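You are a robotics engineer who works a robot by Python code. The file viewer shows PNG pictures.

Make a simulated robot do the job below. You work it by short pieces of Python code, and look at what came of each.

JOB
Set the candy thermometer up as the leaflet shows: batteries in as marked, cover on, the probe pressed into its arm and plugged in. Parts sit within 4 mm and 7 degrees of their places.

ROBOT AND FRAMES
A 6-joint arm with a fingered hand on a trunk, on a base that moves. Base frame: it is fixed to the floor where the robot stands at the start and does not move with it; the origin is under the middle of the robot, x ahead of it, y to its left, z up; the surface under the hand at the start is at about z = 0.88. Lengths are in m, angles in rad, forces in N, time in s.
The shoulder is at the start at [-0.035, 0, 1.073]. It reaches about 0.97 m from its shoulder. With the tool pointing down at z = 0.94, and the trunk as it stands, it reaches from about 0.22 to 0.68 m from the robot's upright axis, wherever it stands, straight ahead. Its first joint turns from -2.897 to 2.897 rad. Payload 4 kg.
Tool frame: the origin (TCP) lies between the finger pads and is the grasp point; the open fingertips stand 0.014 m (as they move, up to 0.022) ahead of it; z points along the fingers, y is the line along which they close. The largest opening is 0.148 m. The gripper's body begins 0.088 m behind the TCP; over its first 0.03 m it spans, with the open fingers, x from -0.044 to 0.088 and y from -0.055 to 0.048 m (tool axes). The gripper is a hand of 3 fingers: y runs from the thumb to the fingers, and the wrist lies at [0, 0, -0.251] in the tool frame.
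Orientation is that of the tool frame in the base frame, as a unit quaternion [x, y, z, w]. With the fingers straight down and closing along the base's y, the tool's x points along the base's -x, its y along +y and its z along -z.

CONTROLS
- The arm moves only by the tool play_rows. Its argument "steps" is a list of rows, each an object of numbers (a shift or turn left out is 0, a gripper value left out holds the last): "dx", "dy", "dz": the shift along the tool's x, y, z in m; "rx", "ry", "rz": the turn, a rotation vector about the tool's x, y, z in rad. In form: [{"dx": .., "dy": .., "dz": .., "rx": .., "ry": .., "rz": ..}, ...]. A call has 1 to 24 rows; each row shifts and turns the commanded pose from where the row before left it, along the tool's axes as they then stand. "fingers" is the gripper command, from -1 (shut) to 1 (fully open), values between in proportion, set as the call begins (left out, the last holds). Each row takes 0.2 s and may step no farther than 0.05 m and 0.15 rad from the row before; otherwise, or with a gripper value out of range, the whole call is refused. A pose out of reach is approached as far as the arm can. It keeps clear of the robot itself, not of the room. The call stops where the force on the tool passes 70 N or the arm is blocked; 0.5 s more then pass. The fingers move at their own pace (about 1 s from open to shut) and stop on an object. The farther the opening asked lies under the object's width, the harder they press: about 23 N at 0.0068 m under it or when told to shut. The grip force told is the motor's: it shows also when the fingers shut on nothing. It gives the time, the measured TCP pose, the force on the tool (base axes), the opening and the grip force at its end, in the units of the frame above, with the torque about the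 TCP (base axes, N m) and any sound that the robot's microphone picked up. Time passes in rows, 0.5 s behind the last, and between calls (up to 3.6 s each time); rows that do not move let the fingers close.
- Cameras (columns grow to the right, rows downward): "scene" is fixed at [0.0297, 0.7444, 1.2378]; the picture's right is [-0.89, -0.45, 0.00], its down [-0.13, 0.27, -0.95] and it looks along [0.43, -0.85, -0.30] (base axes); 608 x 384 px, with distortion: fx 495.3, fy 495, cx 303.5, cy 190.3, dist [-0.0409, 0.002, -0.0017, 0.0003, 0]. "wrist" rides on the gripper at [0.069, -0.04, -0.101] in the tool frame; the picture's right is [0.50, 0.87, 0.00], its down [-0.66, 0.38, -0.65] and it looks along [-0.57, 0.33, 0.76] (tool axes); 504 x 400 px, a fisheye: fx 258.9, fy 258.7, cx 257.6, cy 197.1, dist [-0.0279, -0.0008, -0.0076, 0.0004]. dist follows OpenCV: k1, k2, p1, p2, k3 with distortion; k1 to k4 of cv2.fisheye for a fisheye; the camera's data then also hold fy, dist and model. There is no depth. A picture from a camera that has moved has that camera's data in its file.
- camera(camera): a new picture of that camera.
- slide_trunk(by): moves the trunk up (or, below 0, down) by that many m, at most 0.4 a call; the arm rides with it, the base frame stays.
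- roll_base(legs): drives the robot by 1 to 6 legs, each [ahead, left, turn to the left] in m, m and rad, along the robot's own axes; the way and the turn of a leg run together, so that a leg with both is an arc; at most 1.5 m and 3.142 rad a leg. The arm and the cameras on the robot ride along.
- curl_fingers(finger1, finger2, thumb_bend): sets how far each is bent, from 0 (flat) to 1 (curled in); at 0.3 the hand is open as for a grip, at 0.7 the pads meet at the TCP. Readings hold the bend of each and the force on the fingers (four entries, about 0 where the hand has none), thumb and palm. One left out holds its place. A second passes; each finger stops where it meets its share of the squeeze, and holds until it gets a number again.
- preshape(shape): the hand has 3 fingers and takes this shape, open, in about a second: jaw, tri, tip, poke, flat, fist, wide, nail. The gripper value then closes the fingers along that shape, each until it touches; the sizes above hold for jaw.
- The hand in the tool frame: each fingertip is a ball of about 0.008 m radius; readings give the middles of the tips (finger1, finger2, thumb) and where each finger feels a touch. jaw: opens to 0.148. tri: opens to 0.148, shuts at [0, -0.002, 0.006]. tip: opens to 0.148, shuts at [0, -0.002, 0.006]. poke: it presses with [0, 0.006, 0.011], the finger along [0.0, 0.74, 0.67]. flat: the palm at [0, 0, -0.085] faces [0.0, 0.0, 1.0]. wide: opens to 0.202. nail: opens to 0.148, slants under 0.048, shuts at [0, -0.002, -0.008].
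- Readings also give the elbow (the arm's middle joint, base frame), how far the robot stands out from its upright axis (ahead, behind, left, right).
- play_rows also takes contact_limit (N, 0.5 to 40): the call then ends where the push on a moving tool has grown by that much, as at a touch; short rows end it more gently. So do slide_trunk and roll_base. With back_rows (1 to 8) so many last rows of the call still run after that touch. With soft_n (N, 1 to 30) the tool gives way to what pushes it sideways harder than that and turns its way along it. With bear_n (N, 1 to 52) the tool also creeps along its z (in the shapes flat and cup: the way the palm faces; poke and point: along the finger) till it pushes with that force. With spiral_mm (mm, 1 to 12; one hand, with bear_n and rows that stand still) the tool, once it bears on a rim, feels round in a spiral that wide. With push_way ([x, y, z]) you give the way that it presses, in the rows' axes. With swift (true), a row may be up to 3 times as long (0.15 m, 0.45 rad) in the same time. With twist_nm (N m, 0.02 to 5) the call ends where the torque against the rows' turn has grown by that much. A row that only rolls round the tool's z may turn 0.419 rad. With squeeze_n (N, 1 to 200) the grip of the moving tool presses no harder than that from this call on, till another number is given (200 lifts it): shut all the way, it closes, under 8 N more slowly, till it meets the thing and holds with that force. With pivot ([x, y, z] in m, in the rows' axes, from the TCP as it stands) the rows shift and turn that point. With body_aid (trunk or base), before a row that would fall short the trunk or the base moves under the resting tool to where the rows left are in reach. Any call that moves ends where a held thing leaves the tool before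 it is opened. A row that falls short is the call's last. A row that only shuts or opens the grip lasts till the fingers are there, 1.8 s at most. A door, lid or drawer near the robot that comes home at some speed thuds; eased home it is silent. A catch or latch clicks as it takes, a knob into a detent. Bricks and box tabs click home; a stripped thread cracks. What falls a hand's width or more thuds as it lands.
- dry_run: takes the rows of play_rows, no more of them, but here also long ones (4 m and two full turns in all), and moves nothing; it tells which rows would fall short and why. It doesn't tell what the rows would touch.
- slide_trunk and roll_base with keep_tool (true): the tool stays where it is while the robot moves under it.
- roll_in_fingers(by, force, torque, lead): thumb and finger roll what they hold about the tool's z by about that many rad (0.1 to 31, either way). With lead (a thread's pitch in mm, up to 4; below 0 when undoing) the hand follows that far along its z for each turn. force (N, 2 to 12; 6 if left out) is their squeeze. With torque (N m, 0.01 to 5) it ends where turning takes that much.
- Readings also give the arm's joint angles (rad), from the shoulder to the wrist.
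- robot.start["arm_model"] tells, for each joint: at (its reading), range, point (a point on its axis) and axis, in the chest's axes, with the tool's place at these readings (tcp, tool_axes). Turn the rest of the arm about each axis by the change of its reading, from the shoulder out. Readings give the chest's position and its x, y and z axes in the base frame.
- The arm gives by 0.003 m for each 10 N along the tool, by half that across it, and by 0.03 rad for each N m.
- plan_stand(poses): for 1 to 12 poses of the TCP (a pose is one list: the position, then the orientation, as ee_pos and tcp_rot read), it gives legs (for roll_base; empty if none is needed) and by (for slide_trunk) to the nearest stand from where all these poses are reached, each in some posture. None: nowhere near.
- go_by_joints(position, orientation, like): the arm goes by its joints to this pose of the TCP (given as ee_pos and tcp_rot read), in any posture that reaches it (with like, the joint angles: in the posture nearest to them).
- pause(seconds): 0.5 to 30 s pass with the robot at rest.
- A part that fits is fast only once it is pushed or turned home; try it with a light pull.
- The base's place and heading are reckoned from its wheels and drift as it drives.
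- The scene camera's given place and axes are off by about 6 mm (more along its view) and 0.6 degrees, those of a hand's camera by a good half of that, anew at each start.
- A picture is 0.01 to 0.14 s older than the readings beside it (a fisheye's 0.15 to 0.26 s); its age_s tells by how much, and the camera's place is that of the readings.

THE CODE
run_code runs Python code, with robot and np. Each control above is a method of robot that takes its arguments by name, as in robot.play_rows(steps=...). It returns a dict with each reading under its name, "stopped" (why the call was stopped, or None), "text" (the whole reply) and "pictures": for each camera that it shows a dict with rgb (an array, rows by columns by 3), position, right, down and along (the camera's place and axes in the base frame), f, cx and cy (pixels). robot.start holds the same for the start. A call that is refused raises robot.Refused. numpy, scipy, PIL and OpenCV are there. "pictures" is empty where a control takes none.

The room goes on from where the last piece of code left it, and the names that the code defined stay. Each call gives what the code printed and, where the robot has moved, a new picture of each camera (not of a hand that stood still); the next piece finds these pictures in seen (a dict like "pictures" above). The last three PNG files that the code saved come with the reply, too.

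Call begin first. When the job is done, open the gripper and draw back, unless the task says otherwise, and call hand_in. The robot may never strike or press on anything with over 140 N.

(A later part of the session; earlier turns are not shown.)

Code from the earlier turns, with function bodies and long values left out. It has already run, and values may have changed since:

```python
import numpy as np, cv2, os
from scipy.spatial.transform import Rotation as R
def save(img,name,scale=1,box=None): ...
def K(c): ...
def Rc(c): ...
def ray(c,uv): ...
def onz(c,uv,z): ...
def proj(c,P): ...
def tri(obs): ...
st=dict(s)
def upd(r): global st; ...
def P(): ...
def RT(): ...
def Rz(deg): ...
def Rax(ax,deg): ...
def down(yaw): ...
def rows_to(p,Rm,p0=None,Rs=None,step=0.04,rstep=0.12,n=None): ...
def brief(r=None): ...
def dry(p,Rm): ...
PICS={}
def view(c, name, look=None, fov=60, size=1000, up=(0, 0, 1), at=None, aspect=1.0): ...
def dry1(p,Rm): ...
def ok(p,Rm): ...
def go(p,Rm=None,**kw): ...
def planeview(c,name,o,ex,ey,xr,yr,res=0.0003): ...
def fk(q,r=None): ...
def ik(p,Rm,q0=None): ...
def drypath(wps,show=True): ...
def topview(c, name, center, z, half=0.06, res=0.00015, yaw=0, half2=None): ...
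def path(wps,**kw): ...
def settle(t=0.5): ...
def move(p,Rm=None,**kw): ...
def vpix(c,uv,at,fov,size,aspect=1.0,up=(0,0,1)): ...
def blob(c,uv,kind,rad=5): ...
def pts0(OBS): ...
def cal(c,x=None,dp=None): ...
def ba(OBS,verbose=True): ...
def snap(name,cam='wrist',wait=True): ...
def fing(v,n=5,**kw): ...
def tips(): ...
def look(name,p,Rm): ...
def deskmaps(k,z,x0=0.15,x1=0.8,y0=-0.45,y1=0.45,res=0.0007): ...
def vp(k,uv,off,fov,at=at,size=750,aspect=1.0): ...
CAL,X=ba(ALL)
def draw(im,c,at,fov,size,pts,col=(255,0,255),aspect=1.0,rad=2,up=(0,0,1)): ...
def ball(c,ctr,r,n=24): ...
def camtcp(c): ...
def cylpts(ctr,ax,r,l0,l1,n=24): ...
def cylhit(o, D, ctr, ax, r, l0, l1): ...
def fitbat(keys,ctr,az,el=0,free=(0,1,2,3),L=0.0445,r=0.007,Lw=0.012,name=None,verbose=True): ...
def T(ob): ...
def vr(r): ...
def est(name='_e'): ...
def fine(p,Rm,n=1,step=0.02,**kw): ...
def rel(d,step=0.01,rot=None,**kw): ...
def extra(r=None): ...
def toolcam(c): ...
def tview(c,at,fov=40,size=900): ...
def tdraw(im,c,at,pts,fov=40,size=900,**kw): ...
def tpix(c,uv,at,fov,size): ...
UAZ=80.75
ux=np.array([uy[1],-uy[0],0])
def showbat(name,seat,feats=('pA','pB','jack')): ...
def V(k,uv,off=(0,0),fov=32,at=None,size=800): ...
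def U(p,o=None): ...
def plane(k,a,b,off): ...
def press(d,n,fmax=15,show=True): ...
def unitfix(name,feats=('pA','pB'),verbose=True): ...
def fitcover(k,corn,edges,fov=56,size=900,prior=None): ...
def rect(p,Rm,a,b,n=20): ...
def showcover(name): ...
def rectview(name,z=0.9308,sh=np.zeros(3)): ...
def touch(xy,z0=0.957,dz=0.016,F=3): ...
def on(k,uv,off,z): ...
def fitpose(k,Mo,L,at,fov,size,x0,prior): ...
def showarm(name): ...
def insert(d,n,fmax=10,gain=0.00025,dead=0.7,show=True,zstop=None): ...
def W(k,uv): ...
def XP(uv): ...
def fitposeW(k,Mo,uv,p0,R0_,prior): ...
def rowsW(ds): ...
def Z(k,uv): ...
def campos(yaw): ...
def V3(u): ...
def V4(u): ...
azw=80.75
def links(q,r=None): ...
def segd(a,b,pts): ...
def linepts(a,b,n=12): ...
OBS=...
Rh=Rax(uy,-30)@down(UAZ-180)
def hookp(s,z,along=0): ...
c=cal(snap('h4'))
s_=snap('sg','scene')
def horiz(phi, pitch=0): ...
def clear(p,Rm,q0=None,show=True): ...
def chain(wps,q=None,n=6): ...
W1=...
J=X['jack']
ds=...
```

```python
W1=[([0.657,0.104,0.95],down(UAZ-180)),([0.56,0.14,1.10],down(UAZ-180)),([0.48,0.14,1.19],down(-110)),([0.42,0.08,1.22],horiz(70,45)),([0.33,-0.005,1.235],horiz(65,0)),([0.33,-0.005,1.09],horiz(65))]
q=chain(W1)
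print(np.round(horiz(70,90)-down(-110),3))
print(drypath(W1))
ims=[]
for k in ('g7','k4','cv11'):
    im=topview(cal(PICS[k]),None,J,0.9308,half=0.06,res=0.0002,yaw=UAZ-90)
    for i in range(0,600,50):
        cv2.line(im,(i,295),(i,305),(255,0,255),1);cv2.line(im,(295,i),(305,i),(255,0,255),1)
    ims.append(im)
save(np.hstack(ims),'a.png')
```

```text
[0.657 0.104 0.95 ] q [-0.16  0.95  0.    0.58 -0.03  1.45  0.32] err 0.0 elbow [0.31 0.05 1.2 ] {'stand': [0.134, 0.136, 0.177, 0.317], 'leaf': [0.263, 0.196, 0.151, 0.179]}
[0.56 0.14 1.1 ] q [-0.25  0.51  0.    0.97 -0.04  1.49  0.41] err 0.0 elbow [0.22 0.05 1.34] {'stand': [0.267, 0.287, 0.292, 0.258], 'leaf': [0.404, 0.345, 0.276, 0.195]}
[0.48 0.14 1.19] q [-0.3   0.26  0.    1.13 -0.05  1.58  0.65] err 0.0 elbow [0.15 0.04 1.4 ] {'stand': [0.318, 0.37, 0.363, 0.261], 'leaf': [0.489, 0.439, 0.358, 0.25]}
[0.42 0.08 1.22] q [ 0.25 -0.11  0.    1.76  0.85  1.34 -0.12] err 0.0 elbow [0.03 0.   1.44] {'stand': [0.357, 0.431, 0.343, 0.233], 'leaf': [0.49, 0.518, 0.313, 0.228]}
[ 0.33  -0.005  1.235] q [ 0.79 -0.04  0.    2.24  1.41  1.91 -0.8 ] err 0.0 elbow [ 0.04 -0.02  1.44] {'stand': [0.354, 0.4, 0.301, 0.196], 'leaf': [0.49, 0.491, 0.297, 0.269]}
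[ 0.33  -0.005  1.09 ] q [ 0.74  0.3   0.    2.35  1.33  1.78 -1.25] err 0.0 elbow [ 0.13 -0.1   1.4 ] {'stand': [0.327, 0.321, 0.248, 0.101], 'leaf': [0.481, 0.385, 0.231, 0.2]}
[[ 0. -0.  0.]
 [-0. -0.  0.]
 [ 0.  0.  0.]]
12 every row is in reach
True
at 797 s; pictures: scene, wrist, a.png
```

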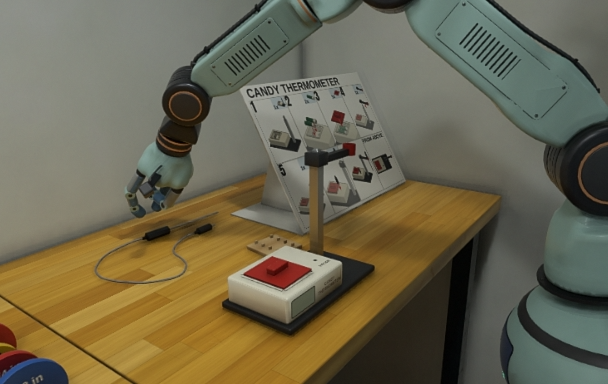

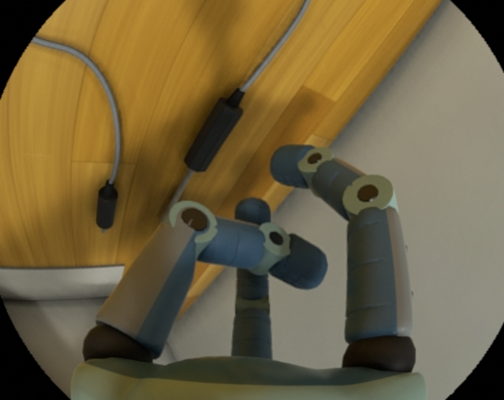

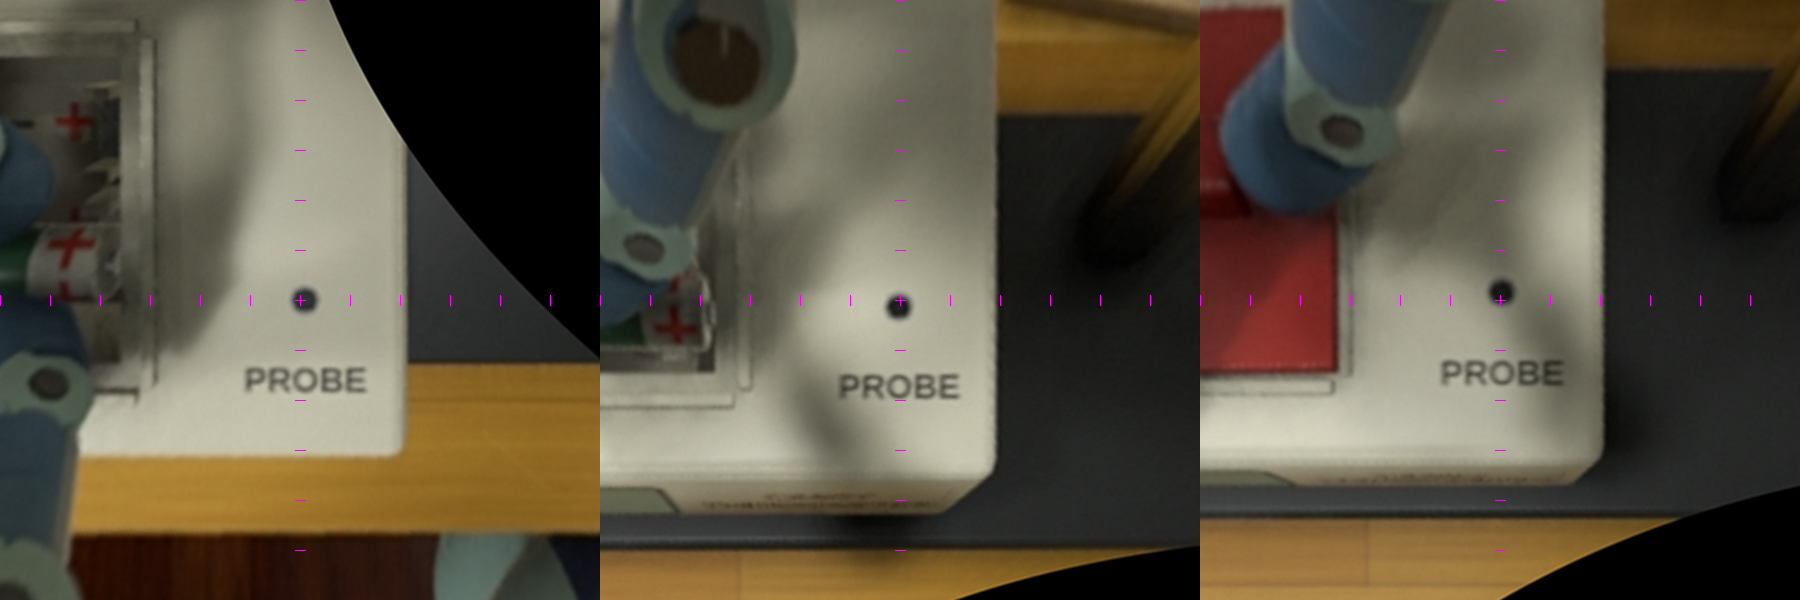

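```python
path([([0.64,0.11,0.96],Rh)])
r=fing(vr(0.06),8);tips()
path([([0.645,0.105,0.95],down(UAZ-180))]);snap('q1')
path([([0.655,0.10,0.925],down(UAZ-180))]);snap('q2')
ims=[topview(cal(PICS[k]),None,[0.643,0.05],0.888,half=0.11,res=0.00015,yaw=azw-90,half2=0.022) for k in ('h4','q1','q2')]
save(np.vstack(ims),'a.png');print(ims[0].shape)
```

```text
t 797.7 p [0.6387 0.1081 0.9562] z [ 0.496 -0.08  -0.864] y [ 0.853 -0.14   0.503] F [-0.4, 0.0, -0.2] M [0.0, 0.02, 0.01] w 0.036 g 0.0 stop None
w 0.1009 bend [0.42, 0.42, 0.43] tips [[0.0526, 0.0302, 0.006], [-0.0512, 0.0303, 0.0055], [-0.0003, -0.0595, 0.0056]] ff [0.0, 0.0, 0.1, 0.2, 0.0, 0.1] g 0.0
t 802.0 p [0.6466 0.106  0.954 ] z [-0.003  0.    -1.   ] y [ 0.987 -0.163 -0.003] F [-0.1, 0.3, -0.1] M [0.01, 0.02, 0.02] w 0.1009 g 0.1 stop None
t 803.6 p [0.6543 0.0989 0.9244] z [-0.003  0.    -1.   ] y [ 0.987 -0.163 -0.003] F [-0.9, -0.3, -0.8] M [-0.01, -0.02, 0.02] w 0.1009 g 0.2 stop None
(294, 1467, 3)
at 804 s; pictures: scene, wrist, a.png
```

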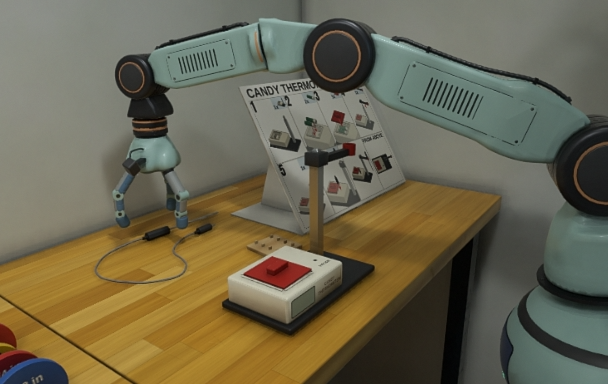

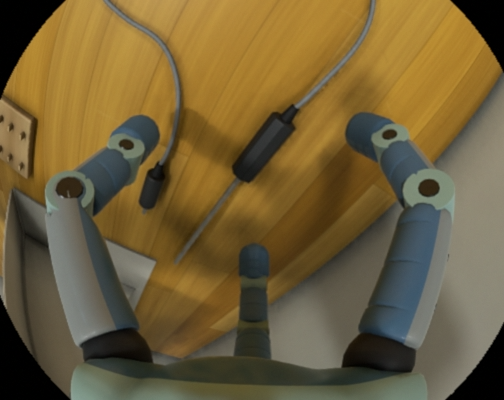

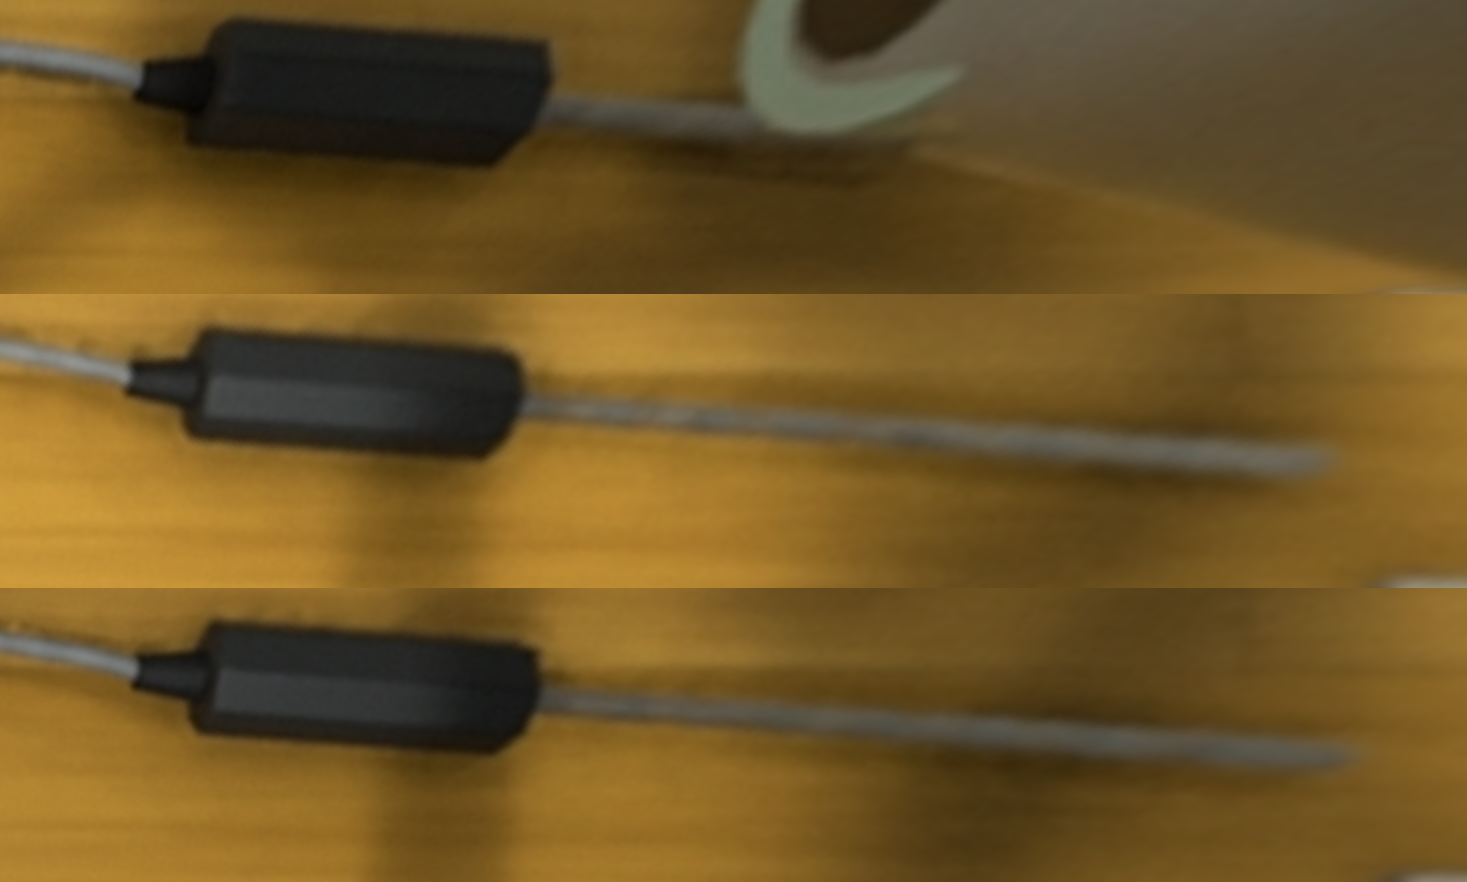

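```python
paz=76.5;Rg=down(paz-180);G2=np.array([0.6604,0.110,0.888])
tp=G2+0.0075*Rg[:,1]
clear([tp[0],tp[1],0.895],Rg)
r=fing(vr(0.033),6);tips()
fine([tp[0],tp[1],0.912],Rg,n=2)
def showcyl(name,p0,ax,r,l0,l1,fov=45,at=np.array([0,-0.008,0.012])):
    c=snap(name);im=tview(c,at,fov,1000)
    tdraw(im,c,at,np.linspace(p0+l0*ax,p0+l1*ax,30),fov,1000);tdraw(im,c,at,cylpts(p0,ax,r,-0.027,0.018,12),fov,1000,col=(0,255,255));return im
save(showcyl('q3',np.array([0,-0.0075,P()[2]-0.888]),np.array([1.,0,0]),0.0075,-0.15,0.03),'a.png')
```

```text
[0.668 0.108 0.895] q [-0.16  1.05 -0.    0.52 -0.03  1.4   0.39] err 0.0 elbow [0.32 0.05 1.17] {'stand': [0.097, 0.098, 0.148, 0.328], 'leaf': [0.237, 0.172, 0.139, 0.189]}
w 0.0495 bend [0.57, 0.57, 0.57] tips [[0.0284, 0.0159, 0.0057], [-0.0281, 0.016, 0.0053], [0.0, -0.0331, 0.0063]] ff [0.0, 0.0, 0.0, 0.0, 0.0, 0.0] g 0.1
est [0.6669 0.1078 0.9119] err [-0.0008 -0.0004 -0.0001] rot err deg [-0.42 -0.1  -0.11] F [-0.6, -0.6, -0.6]
at 809 s; pictures: scene, wrist, a.png
```

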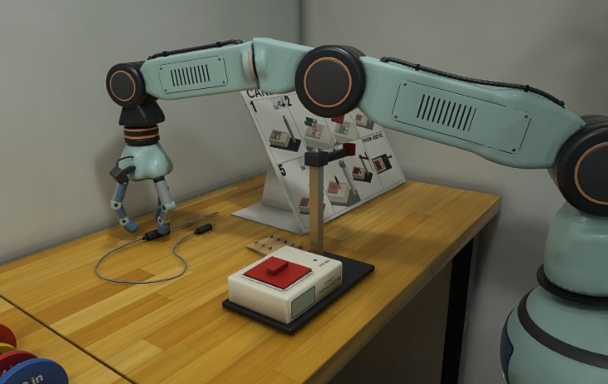

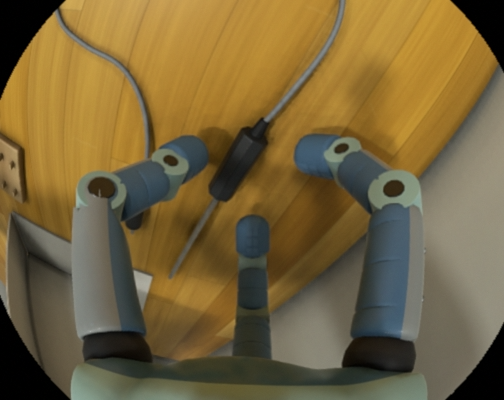

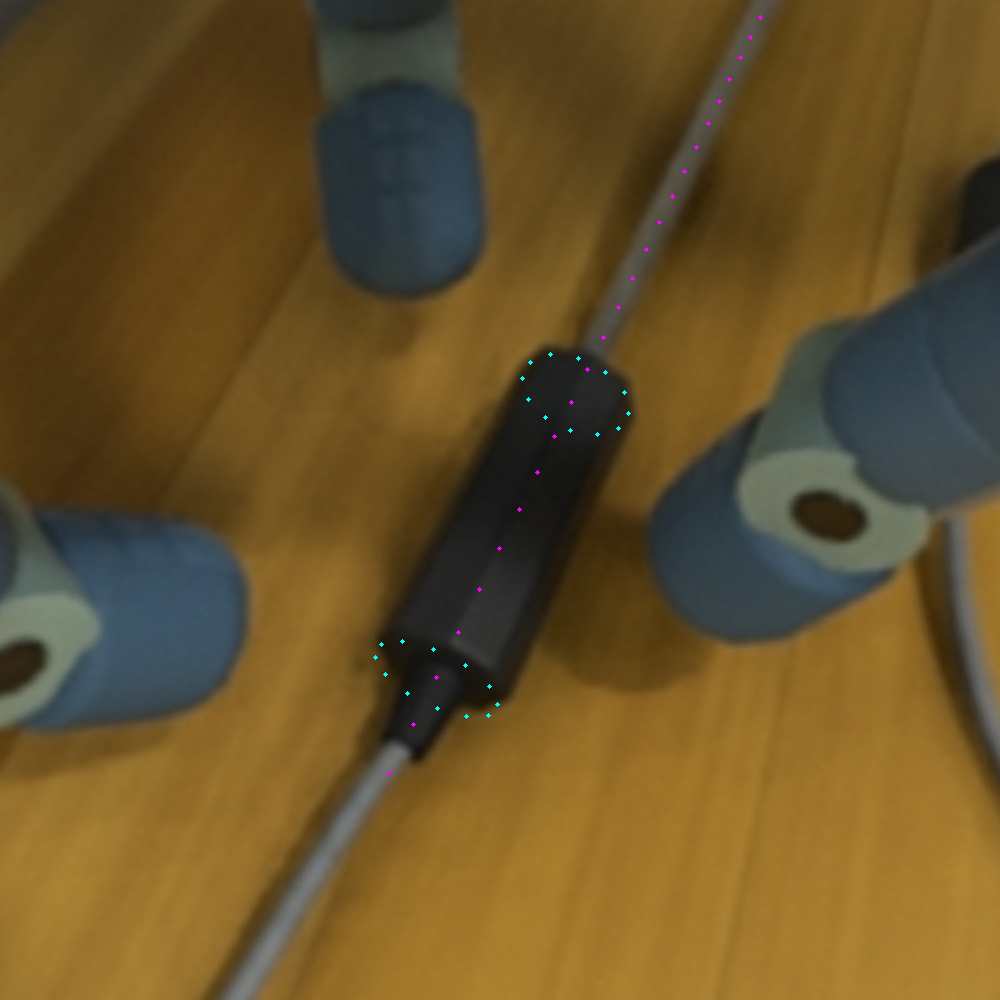

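```python
r=rel([0,0,-0.022],step=0.003,contact_limit=3);settle();extra()
r=insert([0,0,0.0006],1)
r=fing(vr(0.022),4);tips()
r=fing(-1,10,squeeze_n=200);tips();extra();brief()
save(showcyl('q4',np.array([0,-0.0075,0.007]),np.array([1.,0,0]),0.0075,-0.15,0.03),'a.png')
```

```text
t 811.3 p [0.6668 0.1076 0.8944] z [ 0.004 -0.005 -1.   ] y [ 0.972 -0.234  0.005] F [0.2, -0.2, 0.2] M [0.0, 0.02, 0.0] w 0.0499 g 0.1 stop stopped in row 8: the force on the tool changed by as much as was asked; the commanded pose now lies on the row's line, as far along as the tool got
    mean force: [-0.01, -0.18, 0.47]
    finger forces: [0.3, 0.1, 0.0, 0.1, 0.1, 0.0]
    fingertips: [[0.0278, 0.0165, 0.0056], [-0.0281, 0.016, 0.0053], [0.0, -0.0331, 0.0063]]
    touch: [[0.0299, 0.0138, 0.015], -, -]
0 [0.6656 0.1078 0.8962] F [ 0.   0.1 -0.1] M [0.01, -0.04, 0.02] ff [0.0, 0.0, 0.1] []
w 0.0266 bend [0.65, 0.66, 0.63] tips [[0.0146, 0.0098, 0.0038], [-0.0136, 0.0098, 0.0036], [-0.0005, -0.0199, 0.0056]] ff [0.7, 0.8, 0.0, 0.0, 1.7, 0.0] g 1.4
w 0.0239 bend [0.71, 0.71, 0.63] tips [[0.0048, 0.0087, 0.0005], [-0.0057, 0.0088, 0.0013], [0.0002, -0.0171, 0.0043]] ff [16.5, 17.1, 0.0, 0.1, 19.8, 0.1] g 22.8
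    mean force: [0.09, -0.01, 0.02]
    finger forces: [16.5, 17.1, 0.0, 0.1, 19.8, 0.1]
    fingertips: [[0.0048, 0.0087, 0.0005], [-0.0057, 0.0088, 0.0013], [0.0002, -0.0171, 0.0043]]
    touch: [[0.0032, 0.0058, 0.0053], [-0.0038, 0.0047, 0.0054], [-0.0005, -0.0127, 0.0056]]
t 816.9 p [0.6664 0.1066 0.8964] z [ 0.001 -0.007 -1.   ] y [ 0.972 -0.234  0.002] F [-0.2, 1.2, 0.8] M [0.0, 0.01, 0.02] w 0.0239 g 22.8 stop None
at 817 s; pictures: scene, wrist, a.png
```

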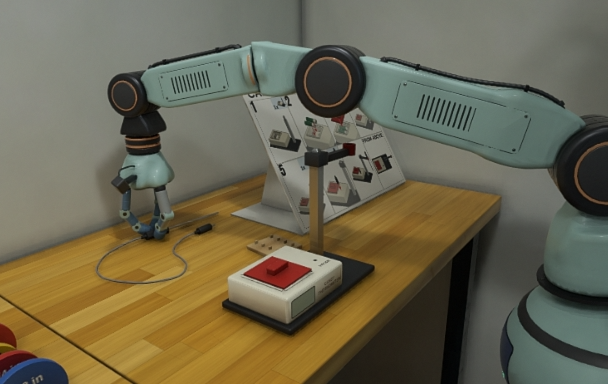

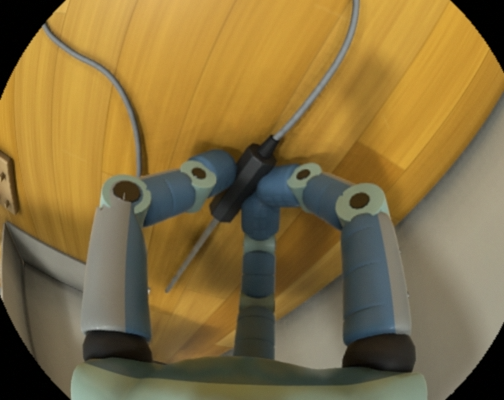

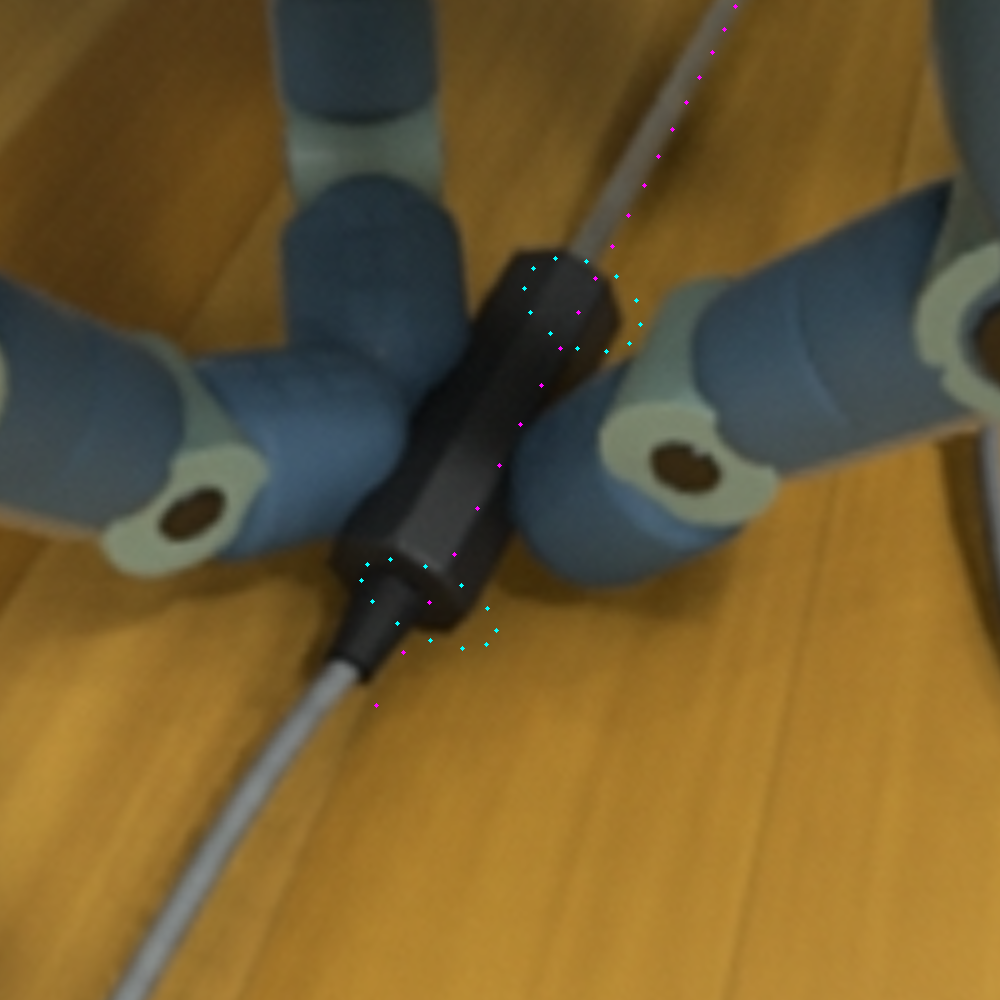

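```python
rel([0,0,0.012],step=0.003);settle(2.0);extra()
save(showcyl('q5',np.array([0,-0.0045,0.007]),np.array([1.,0,0]),0.008,-0.15,0.03),'a.png')
s_=snap('sg','scene');save(s_['rgb'],'b.png',10,(120,195,240,260))
```

```text
t 818.8 p [0.6677 0.1069 0.9074] z [-0.001 -0.006 -1.   ] y [ 0.972 -0.234  0.001] F [0.2, -0.1, -0.7] M [0.01, -0.05, 0.0] w 0.0239 g 23.0 stop None
    mean force: [0.05, 0.07, -0.4]
    finger forces: [16.8, 17.2, 0.0, 0.0, 19.9, 0.0]
    fingertips: [[0.0048, 0.0087, 0.0005], [-0.0057, 0.0088, 0.0013], [0.0002, -0.0171, 0.0043]]
    touch: [[0.0032, 0.0058, 0.0049], [-0.0039, 0.0059, 0.005], [0.0001, -0.0136, 0.005]]
at 822 s; pictures: scene, wrist, a.png, b.png
```

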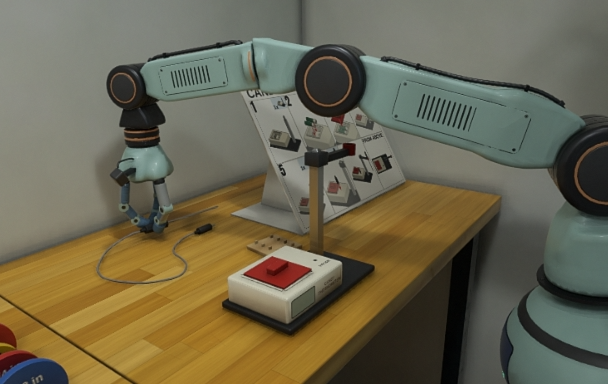

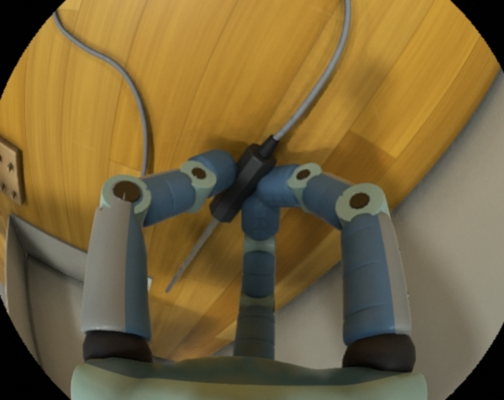

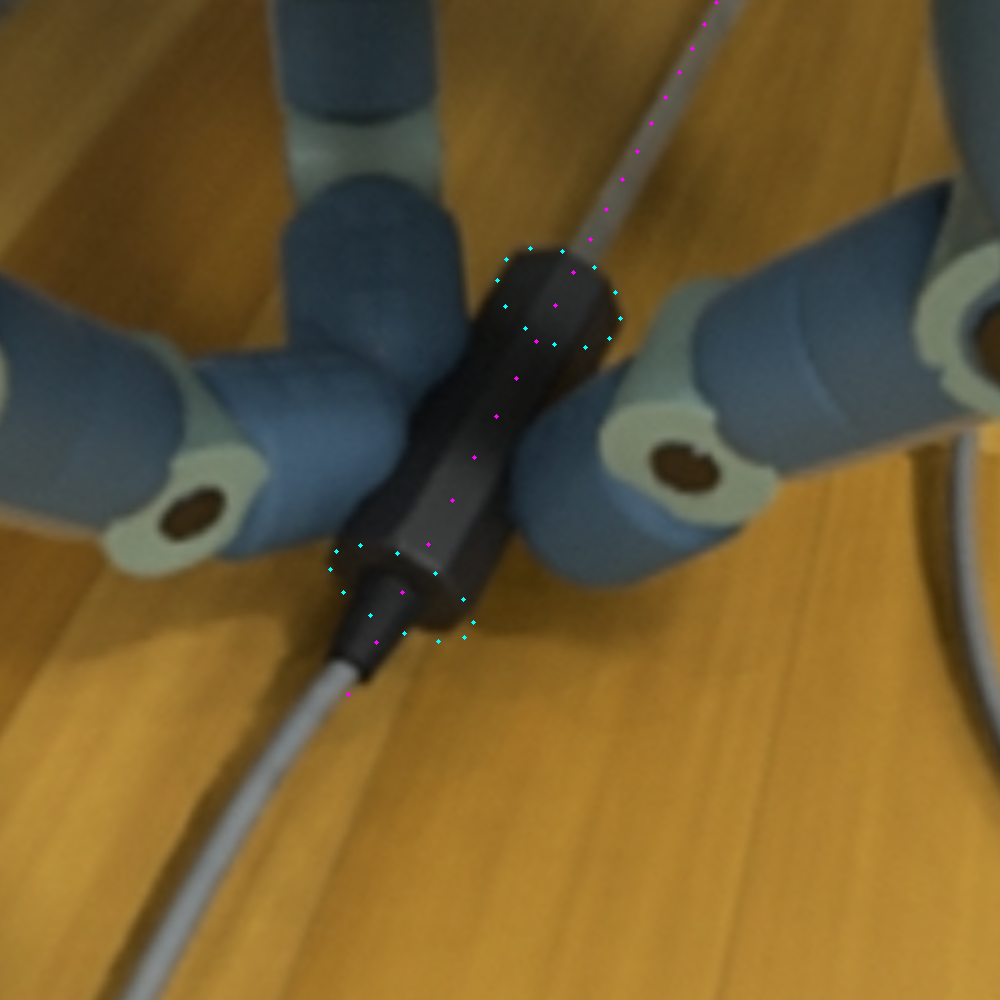

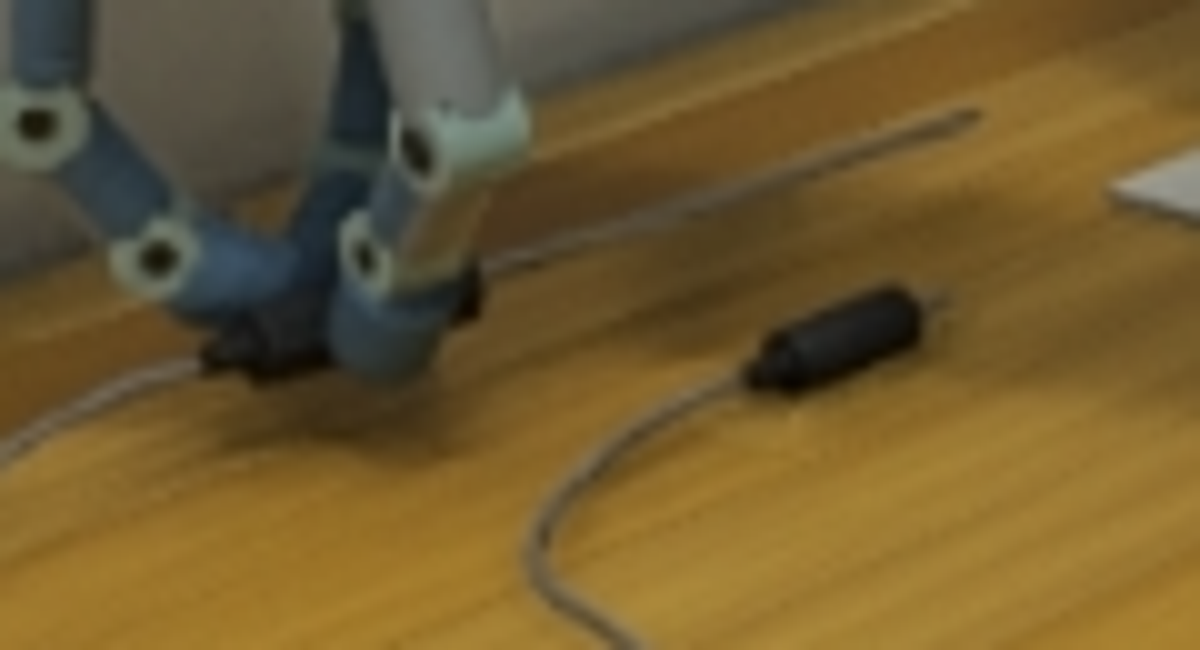

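```python
r=rel([0,0,-0.014],step=0.002,contact_limit=2.5);settle();extra()
r=fing(-1,5,squeeze_n=6);extra()
for i in range(7):
    r=insert([0,0,-0.0008],1,fmax=10);print('   ',r['fingertips'],r.get('touch'))
    if r['mean force'][2]>9: break
```

```text
t 824.2 p [0.6666 0.1073 0.8956] z [-0.001 -0.006 -1.   ] y [ 0.972 -0.234  0.001] F [-0.2, -0.5, 0.2] M [0.01, 0.0, 0.01] w 0.0238 g 22.9 stop stopped in row 8: the force on the tool changed by as much as was asked; the commanded pose now lies on the row's line, as far along as the tool got
    mean force: [0.06, -0.01, 0.12]
    finger forces: [0.0, 17.4, 0.0, 0.0, 20.1, 0.1]
    fingertips: [[0.0048, 0.0087, 0.0005], [-0.0057, 0.0088, 0.0013], [0.0002, -0.0171, 0.0043]]
    touch: [-, [-0.0041, 0.0057, 0.0045], [-0.0001, -0.0128, 0.005]]
    mean force: [0.05, -0.02, 1.63]
    finger forces: [3.8, 4.2, 0.0, 0.1, 5.4, 0.0]
    fingertips: [[0.0068, 0.0092, 0.0026], [-0.0081, 0.0096, 0.0025], [-0.0007, -0.018, 0.0045]]
    touch: [[0.0066, 0.0048, 0.0031], [-0.0054, 0.0038, 0.0044], [-0.0001, -0.0129, 0.0065]]
0 [0.6661 0.107  0.8962] F [0.29 0.14 4.23] M [0.01, 0.0, 0.0] ff [3.7, 4.3, 5.5] []
    [[0.008, 0.0091, 0.0021], [-0.0081, 0.0096, 0.0025], [-0.0007, -0.018, 0.0045]] [[0.007, 0.0044, 0.0039], [-0.0062, 0.0037, 0.0057], [0.0008, -0.0134, 0.006]]
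0 [0.6661 0.107  0.8962] F [0.63 0.73 4.5 ] M [-0.02, 0.04, -0.02] ff [3.8, 4.4, 5.4] []
    [[0.008, 0.0091, 0.0021], [-0.0081, 0.0096, 0.0025], [-0.0007, -0.018, 0.0045]] [[0.0071, 0.004, 0.0039], [-0.0064, 0.0039, 0.0056], [0.0008, -0.0139, 0.0062]]
0 [0.6661 0.107  0.8962] F [0.97 0.26 4.56] M [-0.01, 0.04, 0.02] ff [3.7, 4.2, 5.5] []
    [[0.008, 0.0091, 0.0021], [-0.0081, 0.0096, 0.0025], [-0.0007, -0.018, 0.0045]] [[0.0077, 0.0038, 0.0043], [-0.0056, 0.0041, 0.0055], [-0.0002, -0.0131, 0.0063]]
0 [0.6662 0.107  0.8959] F [0.54 0.05 6.09] M [-0.02, 0.05, 0.0] ff [4.1, 4.6, 5.7] []
    [[0.008, 0.0091, 0.0021], [-0.0081, 0.0096, 0.0025], [-0.0007, -0.018, 0.0045]] [[0.0066, 0.0039, 0.0042], [-0.0062, 0.0035, 0.0046], [0.0002, -0.0132, 0.006]]
0 [0.6664 0.1073 0.8959] F [ 0.79 -0.01  7.95] M [-0.02, -0.01, 0.03] ff [4.3, 5.0, 6.0] []
    [[0.008, 0.0091, 0.0021], [-0.0081, 0.0096, 0.0025], [-0.0007, -0.018, 0.0045]] [[0.0068, 0.0043, 0.004], [-0.0056, 0.0039, 0.0039], [0.0, -0.0123, 0.0064]]
0 [0.6673 0.1074 0.8952] F [-0.8  -0.66  7.64] M [-0.01, -0.01, 0.03] ff [3.9, 4.6, 7.0] []
    [[0.008, 0.0091, 0.0021], [-0.0081, 0.0096, 0.0025], [-0.0007, -0.018, 0.0045]] [[0.0079, 0.0039, 0.0037], [-0.0066, 0.0034, 0.0039], [0.0003, -0.0134, 0.0055]]
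0 [0.6672 0.1077 0.8952] F [-0.37 -0.29  9.54] M [0.03, 0.05, -0.01] ff [4.1, 5.0, 7.5] []
    [[0.008, 0.0091, 0.0021], [-0.0081, 0.0096, 0.0025], [-0.0007, -0.018, 0.0045]] [[0.0071, 0.0043, 0.0039], [-0.0062, 0.0032, 0.0037], [0.0002, -0.0136, 0.006]]
at 832 s; pictures: scene, wrist
```

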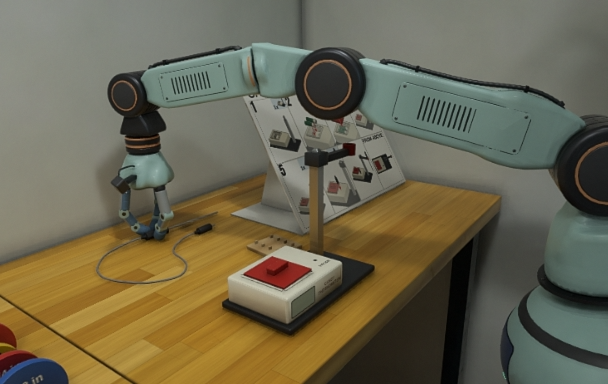

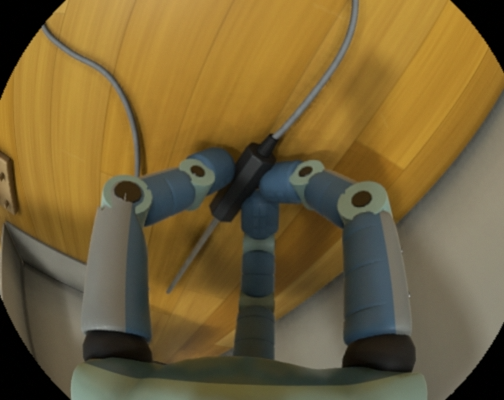

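```python
r=fing(-1,8,squeeze_n=200);extra();brief()
rel([0,0,0.02],step=0.003);settle(2.0);extra()
save(showcyl('q6',np.array([0,-0.0045,0.007]),np.array([1.,0,0]),0.008,-0.15,0.03),'a.png')
s_=snap('sg','scene');save(s_['rgb'],'b.png',10,(120,195,240,260))
```

```text
mean force: [-1.47, -0.53, 8.36]
    finger forces: [17.5, 17.9, 0.0, 0.0, 23.9, 0.0]
    fingertips: [[0.0066, 0.0092, 0.0012], [-0.0061, 0.0092, 0.0012], [-0.0002, -0.0165, 0.0042]]
    touch: [[0.0035, 0.0048, 0.004], [-0.0043, 0.0049, 0.0055], [0.0, -0.0116, 0.0056]]
t 834.0 p [0.6666 0.1074 0.8948] z [ 0.002 -0.006 -1.   ] y [ 0.972 -0.236  0.003] F [-1.5, -0.1, 7.9] M [-0.01, 0.06, 0.02] w 0.0218 g 22.6 stop None
t 835.8 p [0.6669 0.1078 0.9096] z [-0.001 -0.008 -1.   ] y [ 0.972 -0.236  0.001] F [0.6, -0.8, -0.9] M [0.01, -0.01, 0.0] w 0.0212 g 23.0 stop None
    mean force: [0.03, 0.04, -0.26]
    finger forces: [18.4, 18.6, 0.1, 0.1, 21.3, 0.0]
    fingertips: [[0.0059, 0.0091, 0.0016], [-0.0064, 0.0086, 0.0022], [-0.0002, -0.0165, 0.0042]]
    touch: [[0.0035, 0.0057, 0.0048], [-0.005, 0.0056, 0.0044], [0.0005, -0.0123, 0.0066]]
at 839 s; pictures: scene, wrist, a.png, b.png
```

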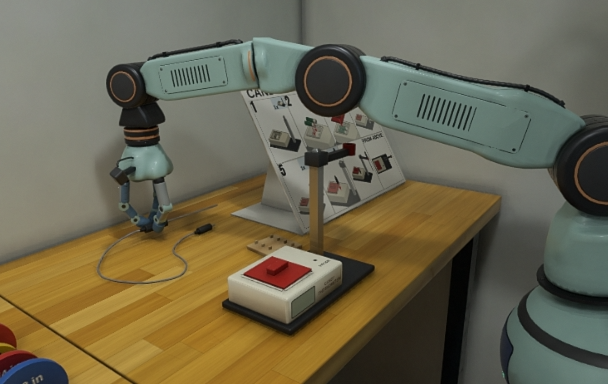

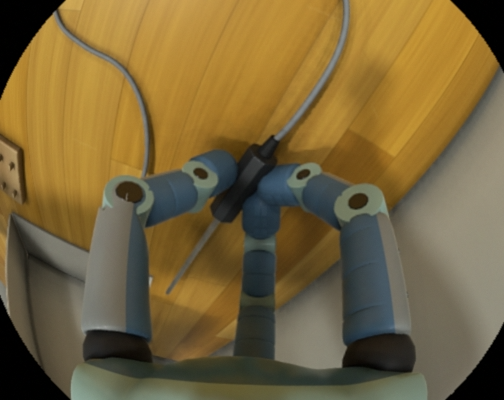

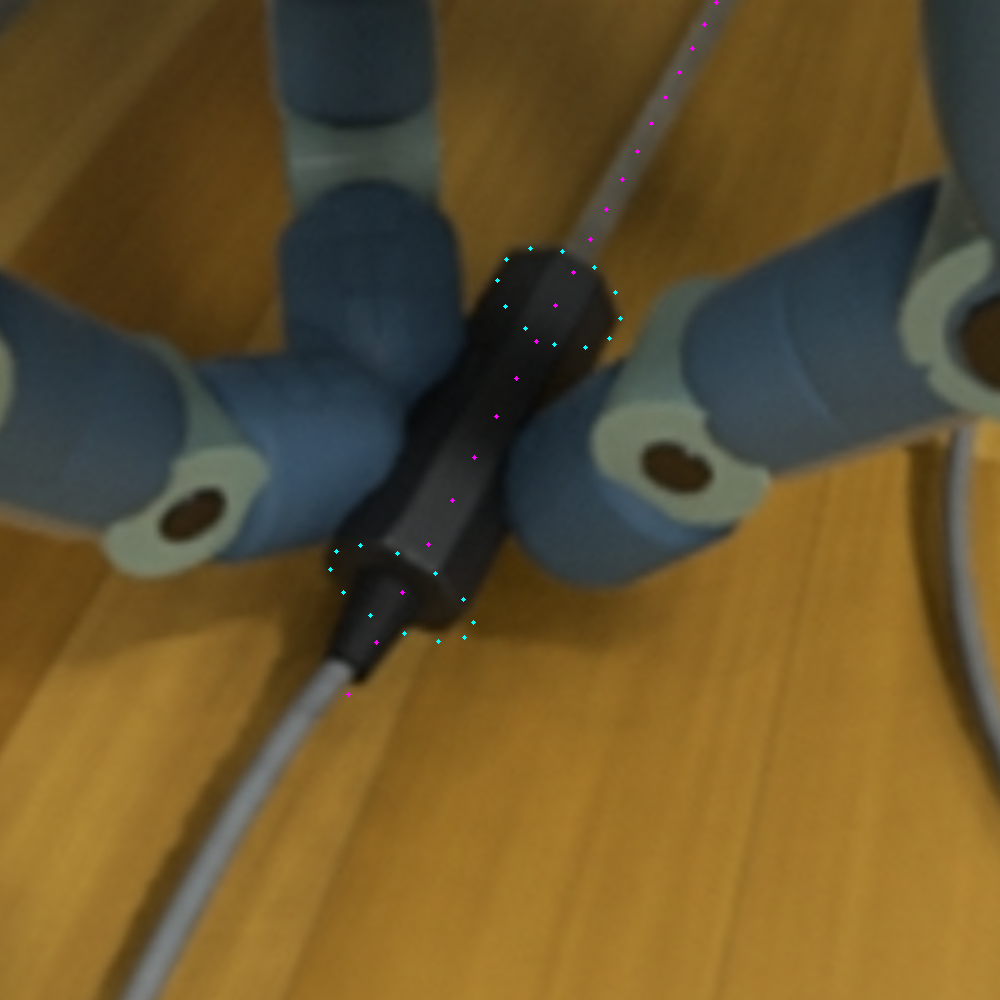

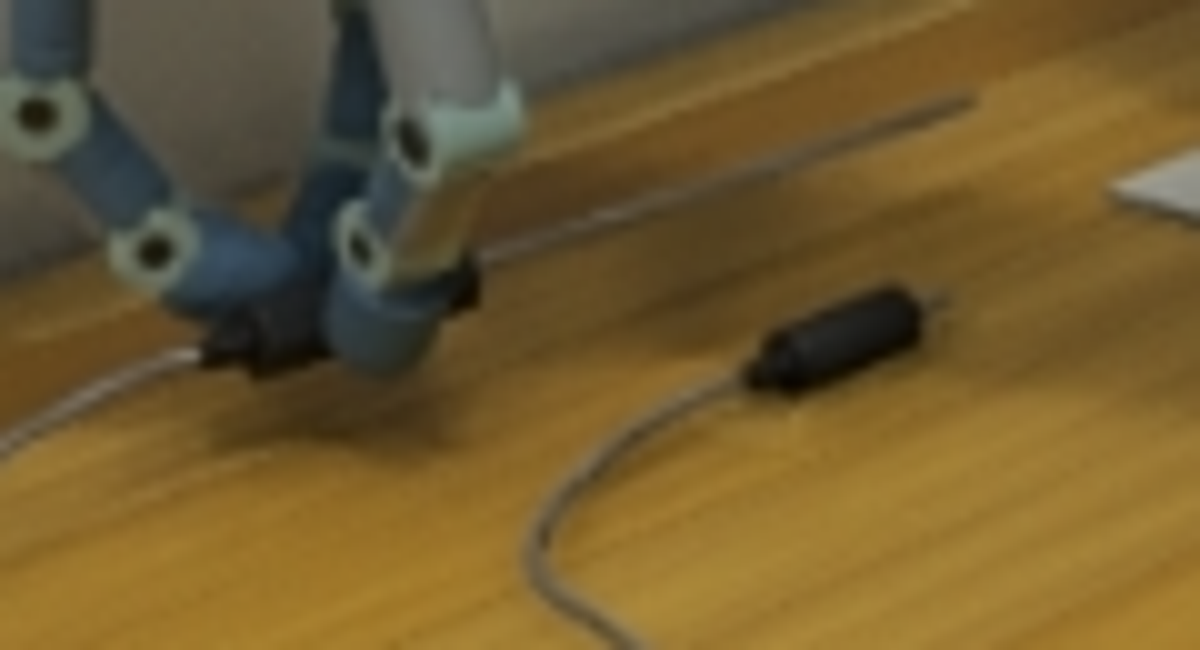

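```python
a=snap('q7')['rgb'].astype(float);settle(8);b=snap('q8')['rgb'].astype(float)
box=(slice(130,300),slice(160,290));print('diff',np.abs(a-b)[box].mean(),np.abs(a-b)[box].max());extra()
path([([0.655,0.115,0.94],Rg),([0.61,0.18,0.97],Rg),([0.54,0.19,1.09],Rg)],step=0.02);extra()
save(showcyl('q9',np.array([0,-0.0045,0.007]),np.array([1.,0,0]),0.008,-0.15,0.03),'a.png')
```

```text
diff 2.2435595776772246 8.0
    mean force: [0.01, -0.09, -0.11]
    finger forces: [18.4, 18.6, 0.0, 0.0, 21.3, 0.0]
    fingertips: [[0.0059, 0.0091, 0.0016], [-0.0064, 0.0086, 0.0022], [-0.0002, -0.0165, 0.0042]]
    touch: [[0.0042, 0.0058, 0.0057], [-0.003, 0.0062, 0.005], [-0.0002, -0.0124, 0.0056]]
t 853.7 p [0.5399 0.1907 1.0917] z [ 0.002  0.001 -1.   ] y [ 0.974 -0.226  0.001] F [0.0, 0.7, -0.3] M [0.01, -0.03, -0.04] w 0.0211 g 23.1 stop None
    mean force: [0.05, -0.43, -0.09]
    finger forces: [0.1, 0.1, 0.0, 0.0, 21.6, 0.0]
    fingertips: [[0.0057, 0.0084, 0.0027], [-0.0064, 0.0086, 0.0022], [-0.0002, -0.0165, 0.0042]]
    touch: [-, -, [0.0, -0.0116, 0.0059]]
at 854 s; pictures: scene, wrist, a.png
```

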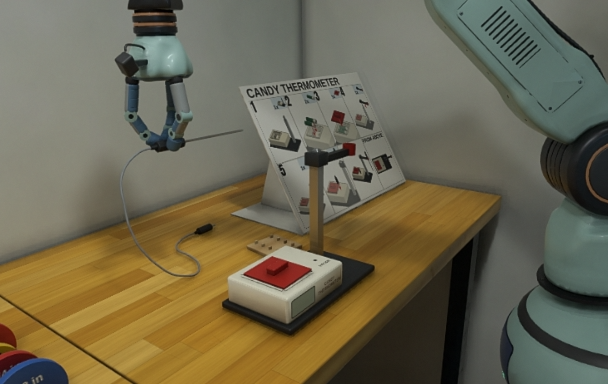

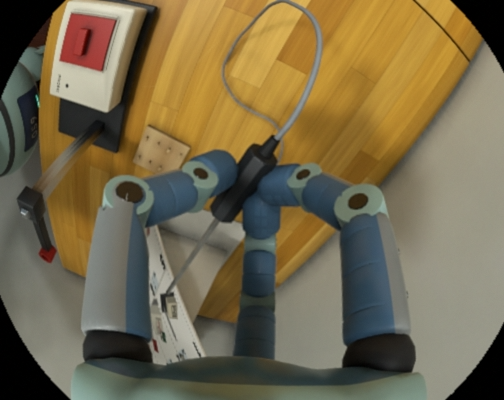

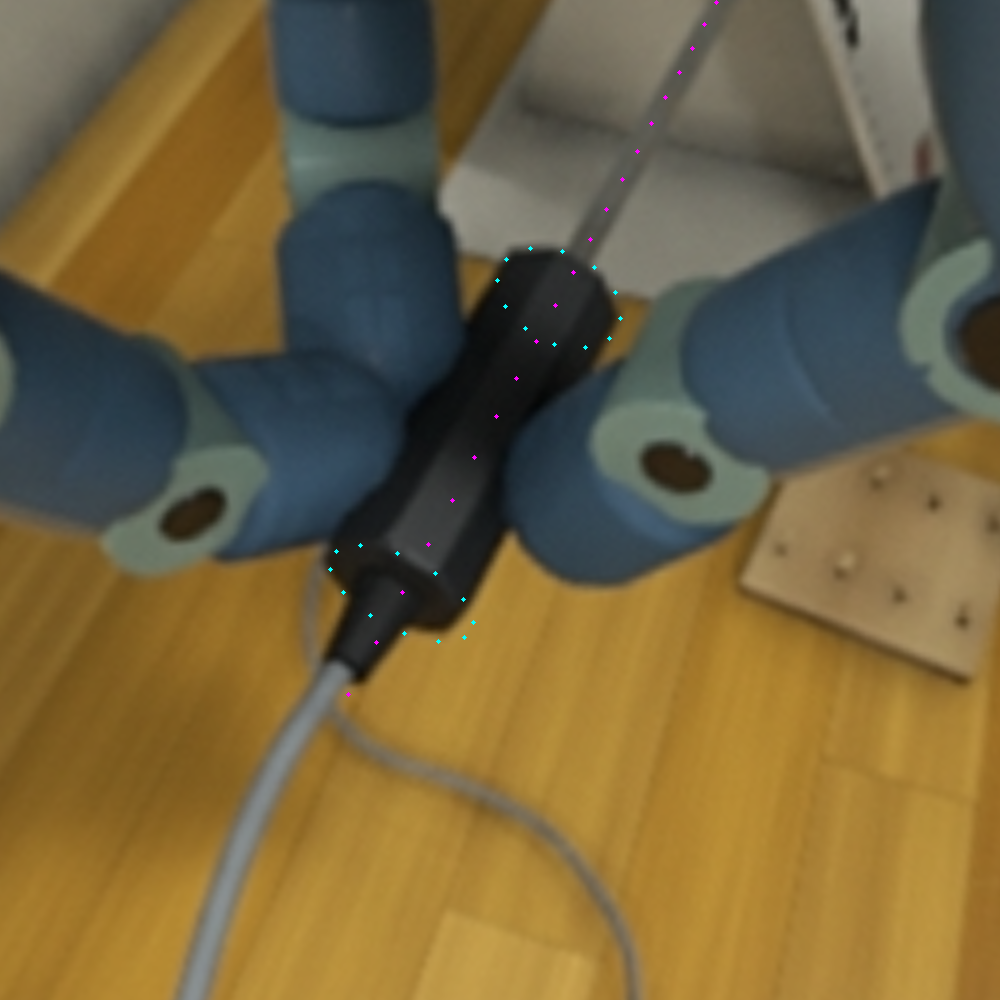

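```python
path([([0.50,0.17,1.16],down(-110)),([0.46,0.12,1.19],horiz(70,55))],step=0.02,rstep=0.06)
extra()
save(showcyl('q10',np.array([0,-0.0045,0.007]),np.array([1.,0,0]),0.008,-0.15,0.03),'a.png')
```

```text
t 859.2 p [0.4619 0.1197 1.1882] z [ 0.203  0.537 -0.819] y [ 0.938 -0.347  0.004] F [-0.8, -0.5, -0.1] M [0.0, 0.03, -0.02] w 0.0211 g 22.8 stop None
    mean force: [0.05, -0.16, -0.49]
    finger forces: [0.0, 0.1, 0.1, 0.0, 21.5, 0.0]
    fingertips: [[0.0057, 0.0084, 0.0027], [-0.0061, 0.0093, 0.0013], [-0.0002, -0.0165, 0.0042]]
    touch: [-, -, [0.0012, -0.0123, 0.0059]]
at 860 s; pictures: scene, wrist, a.png
```

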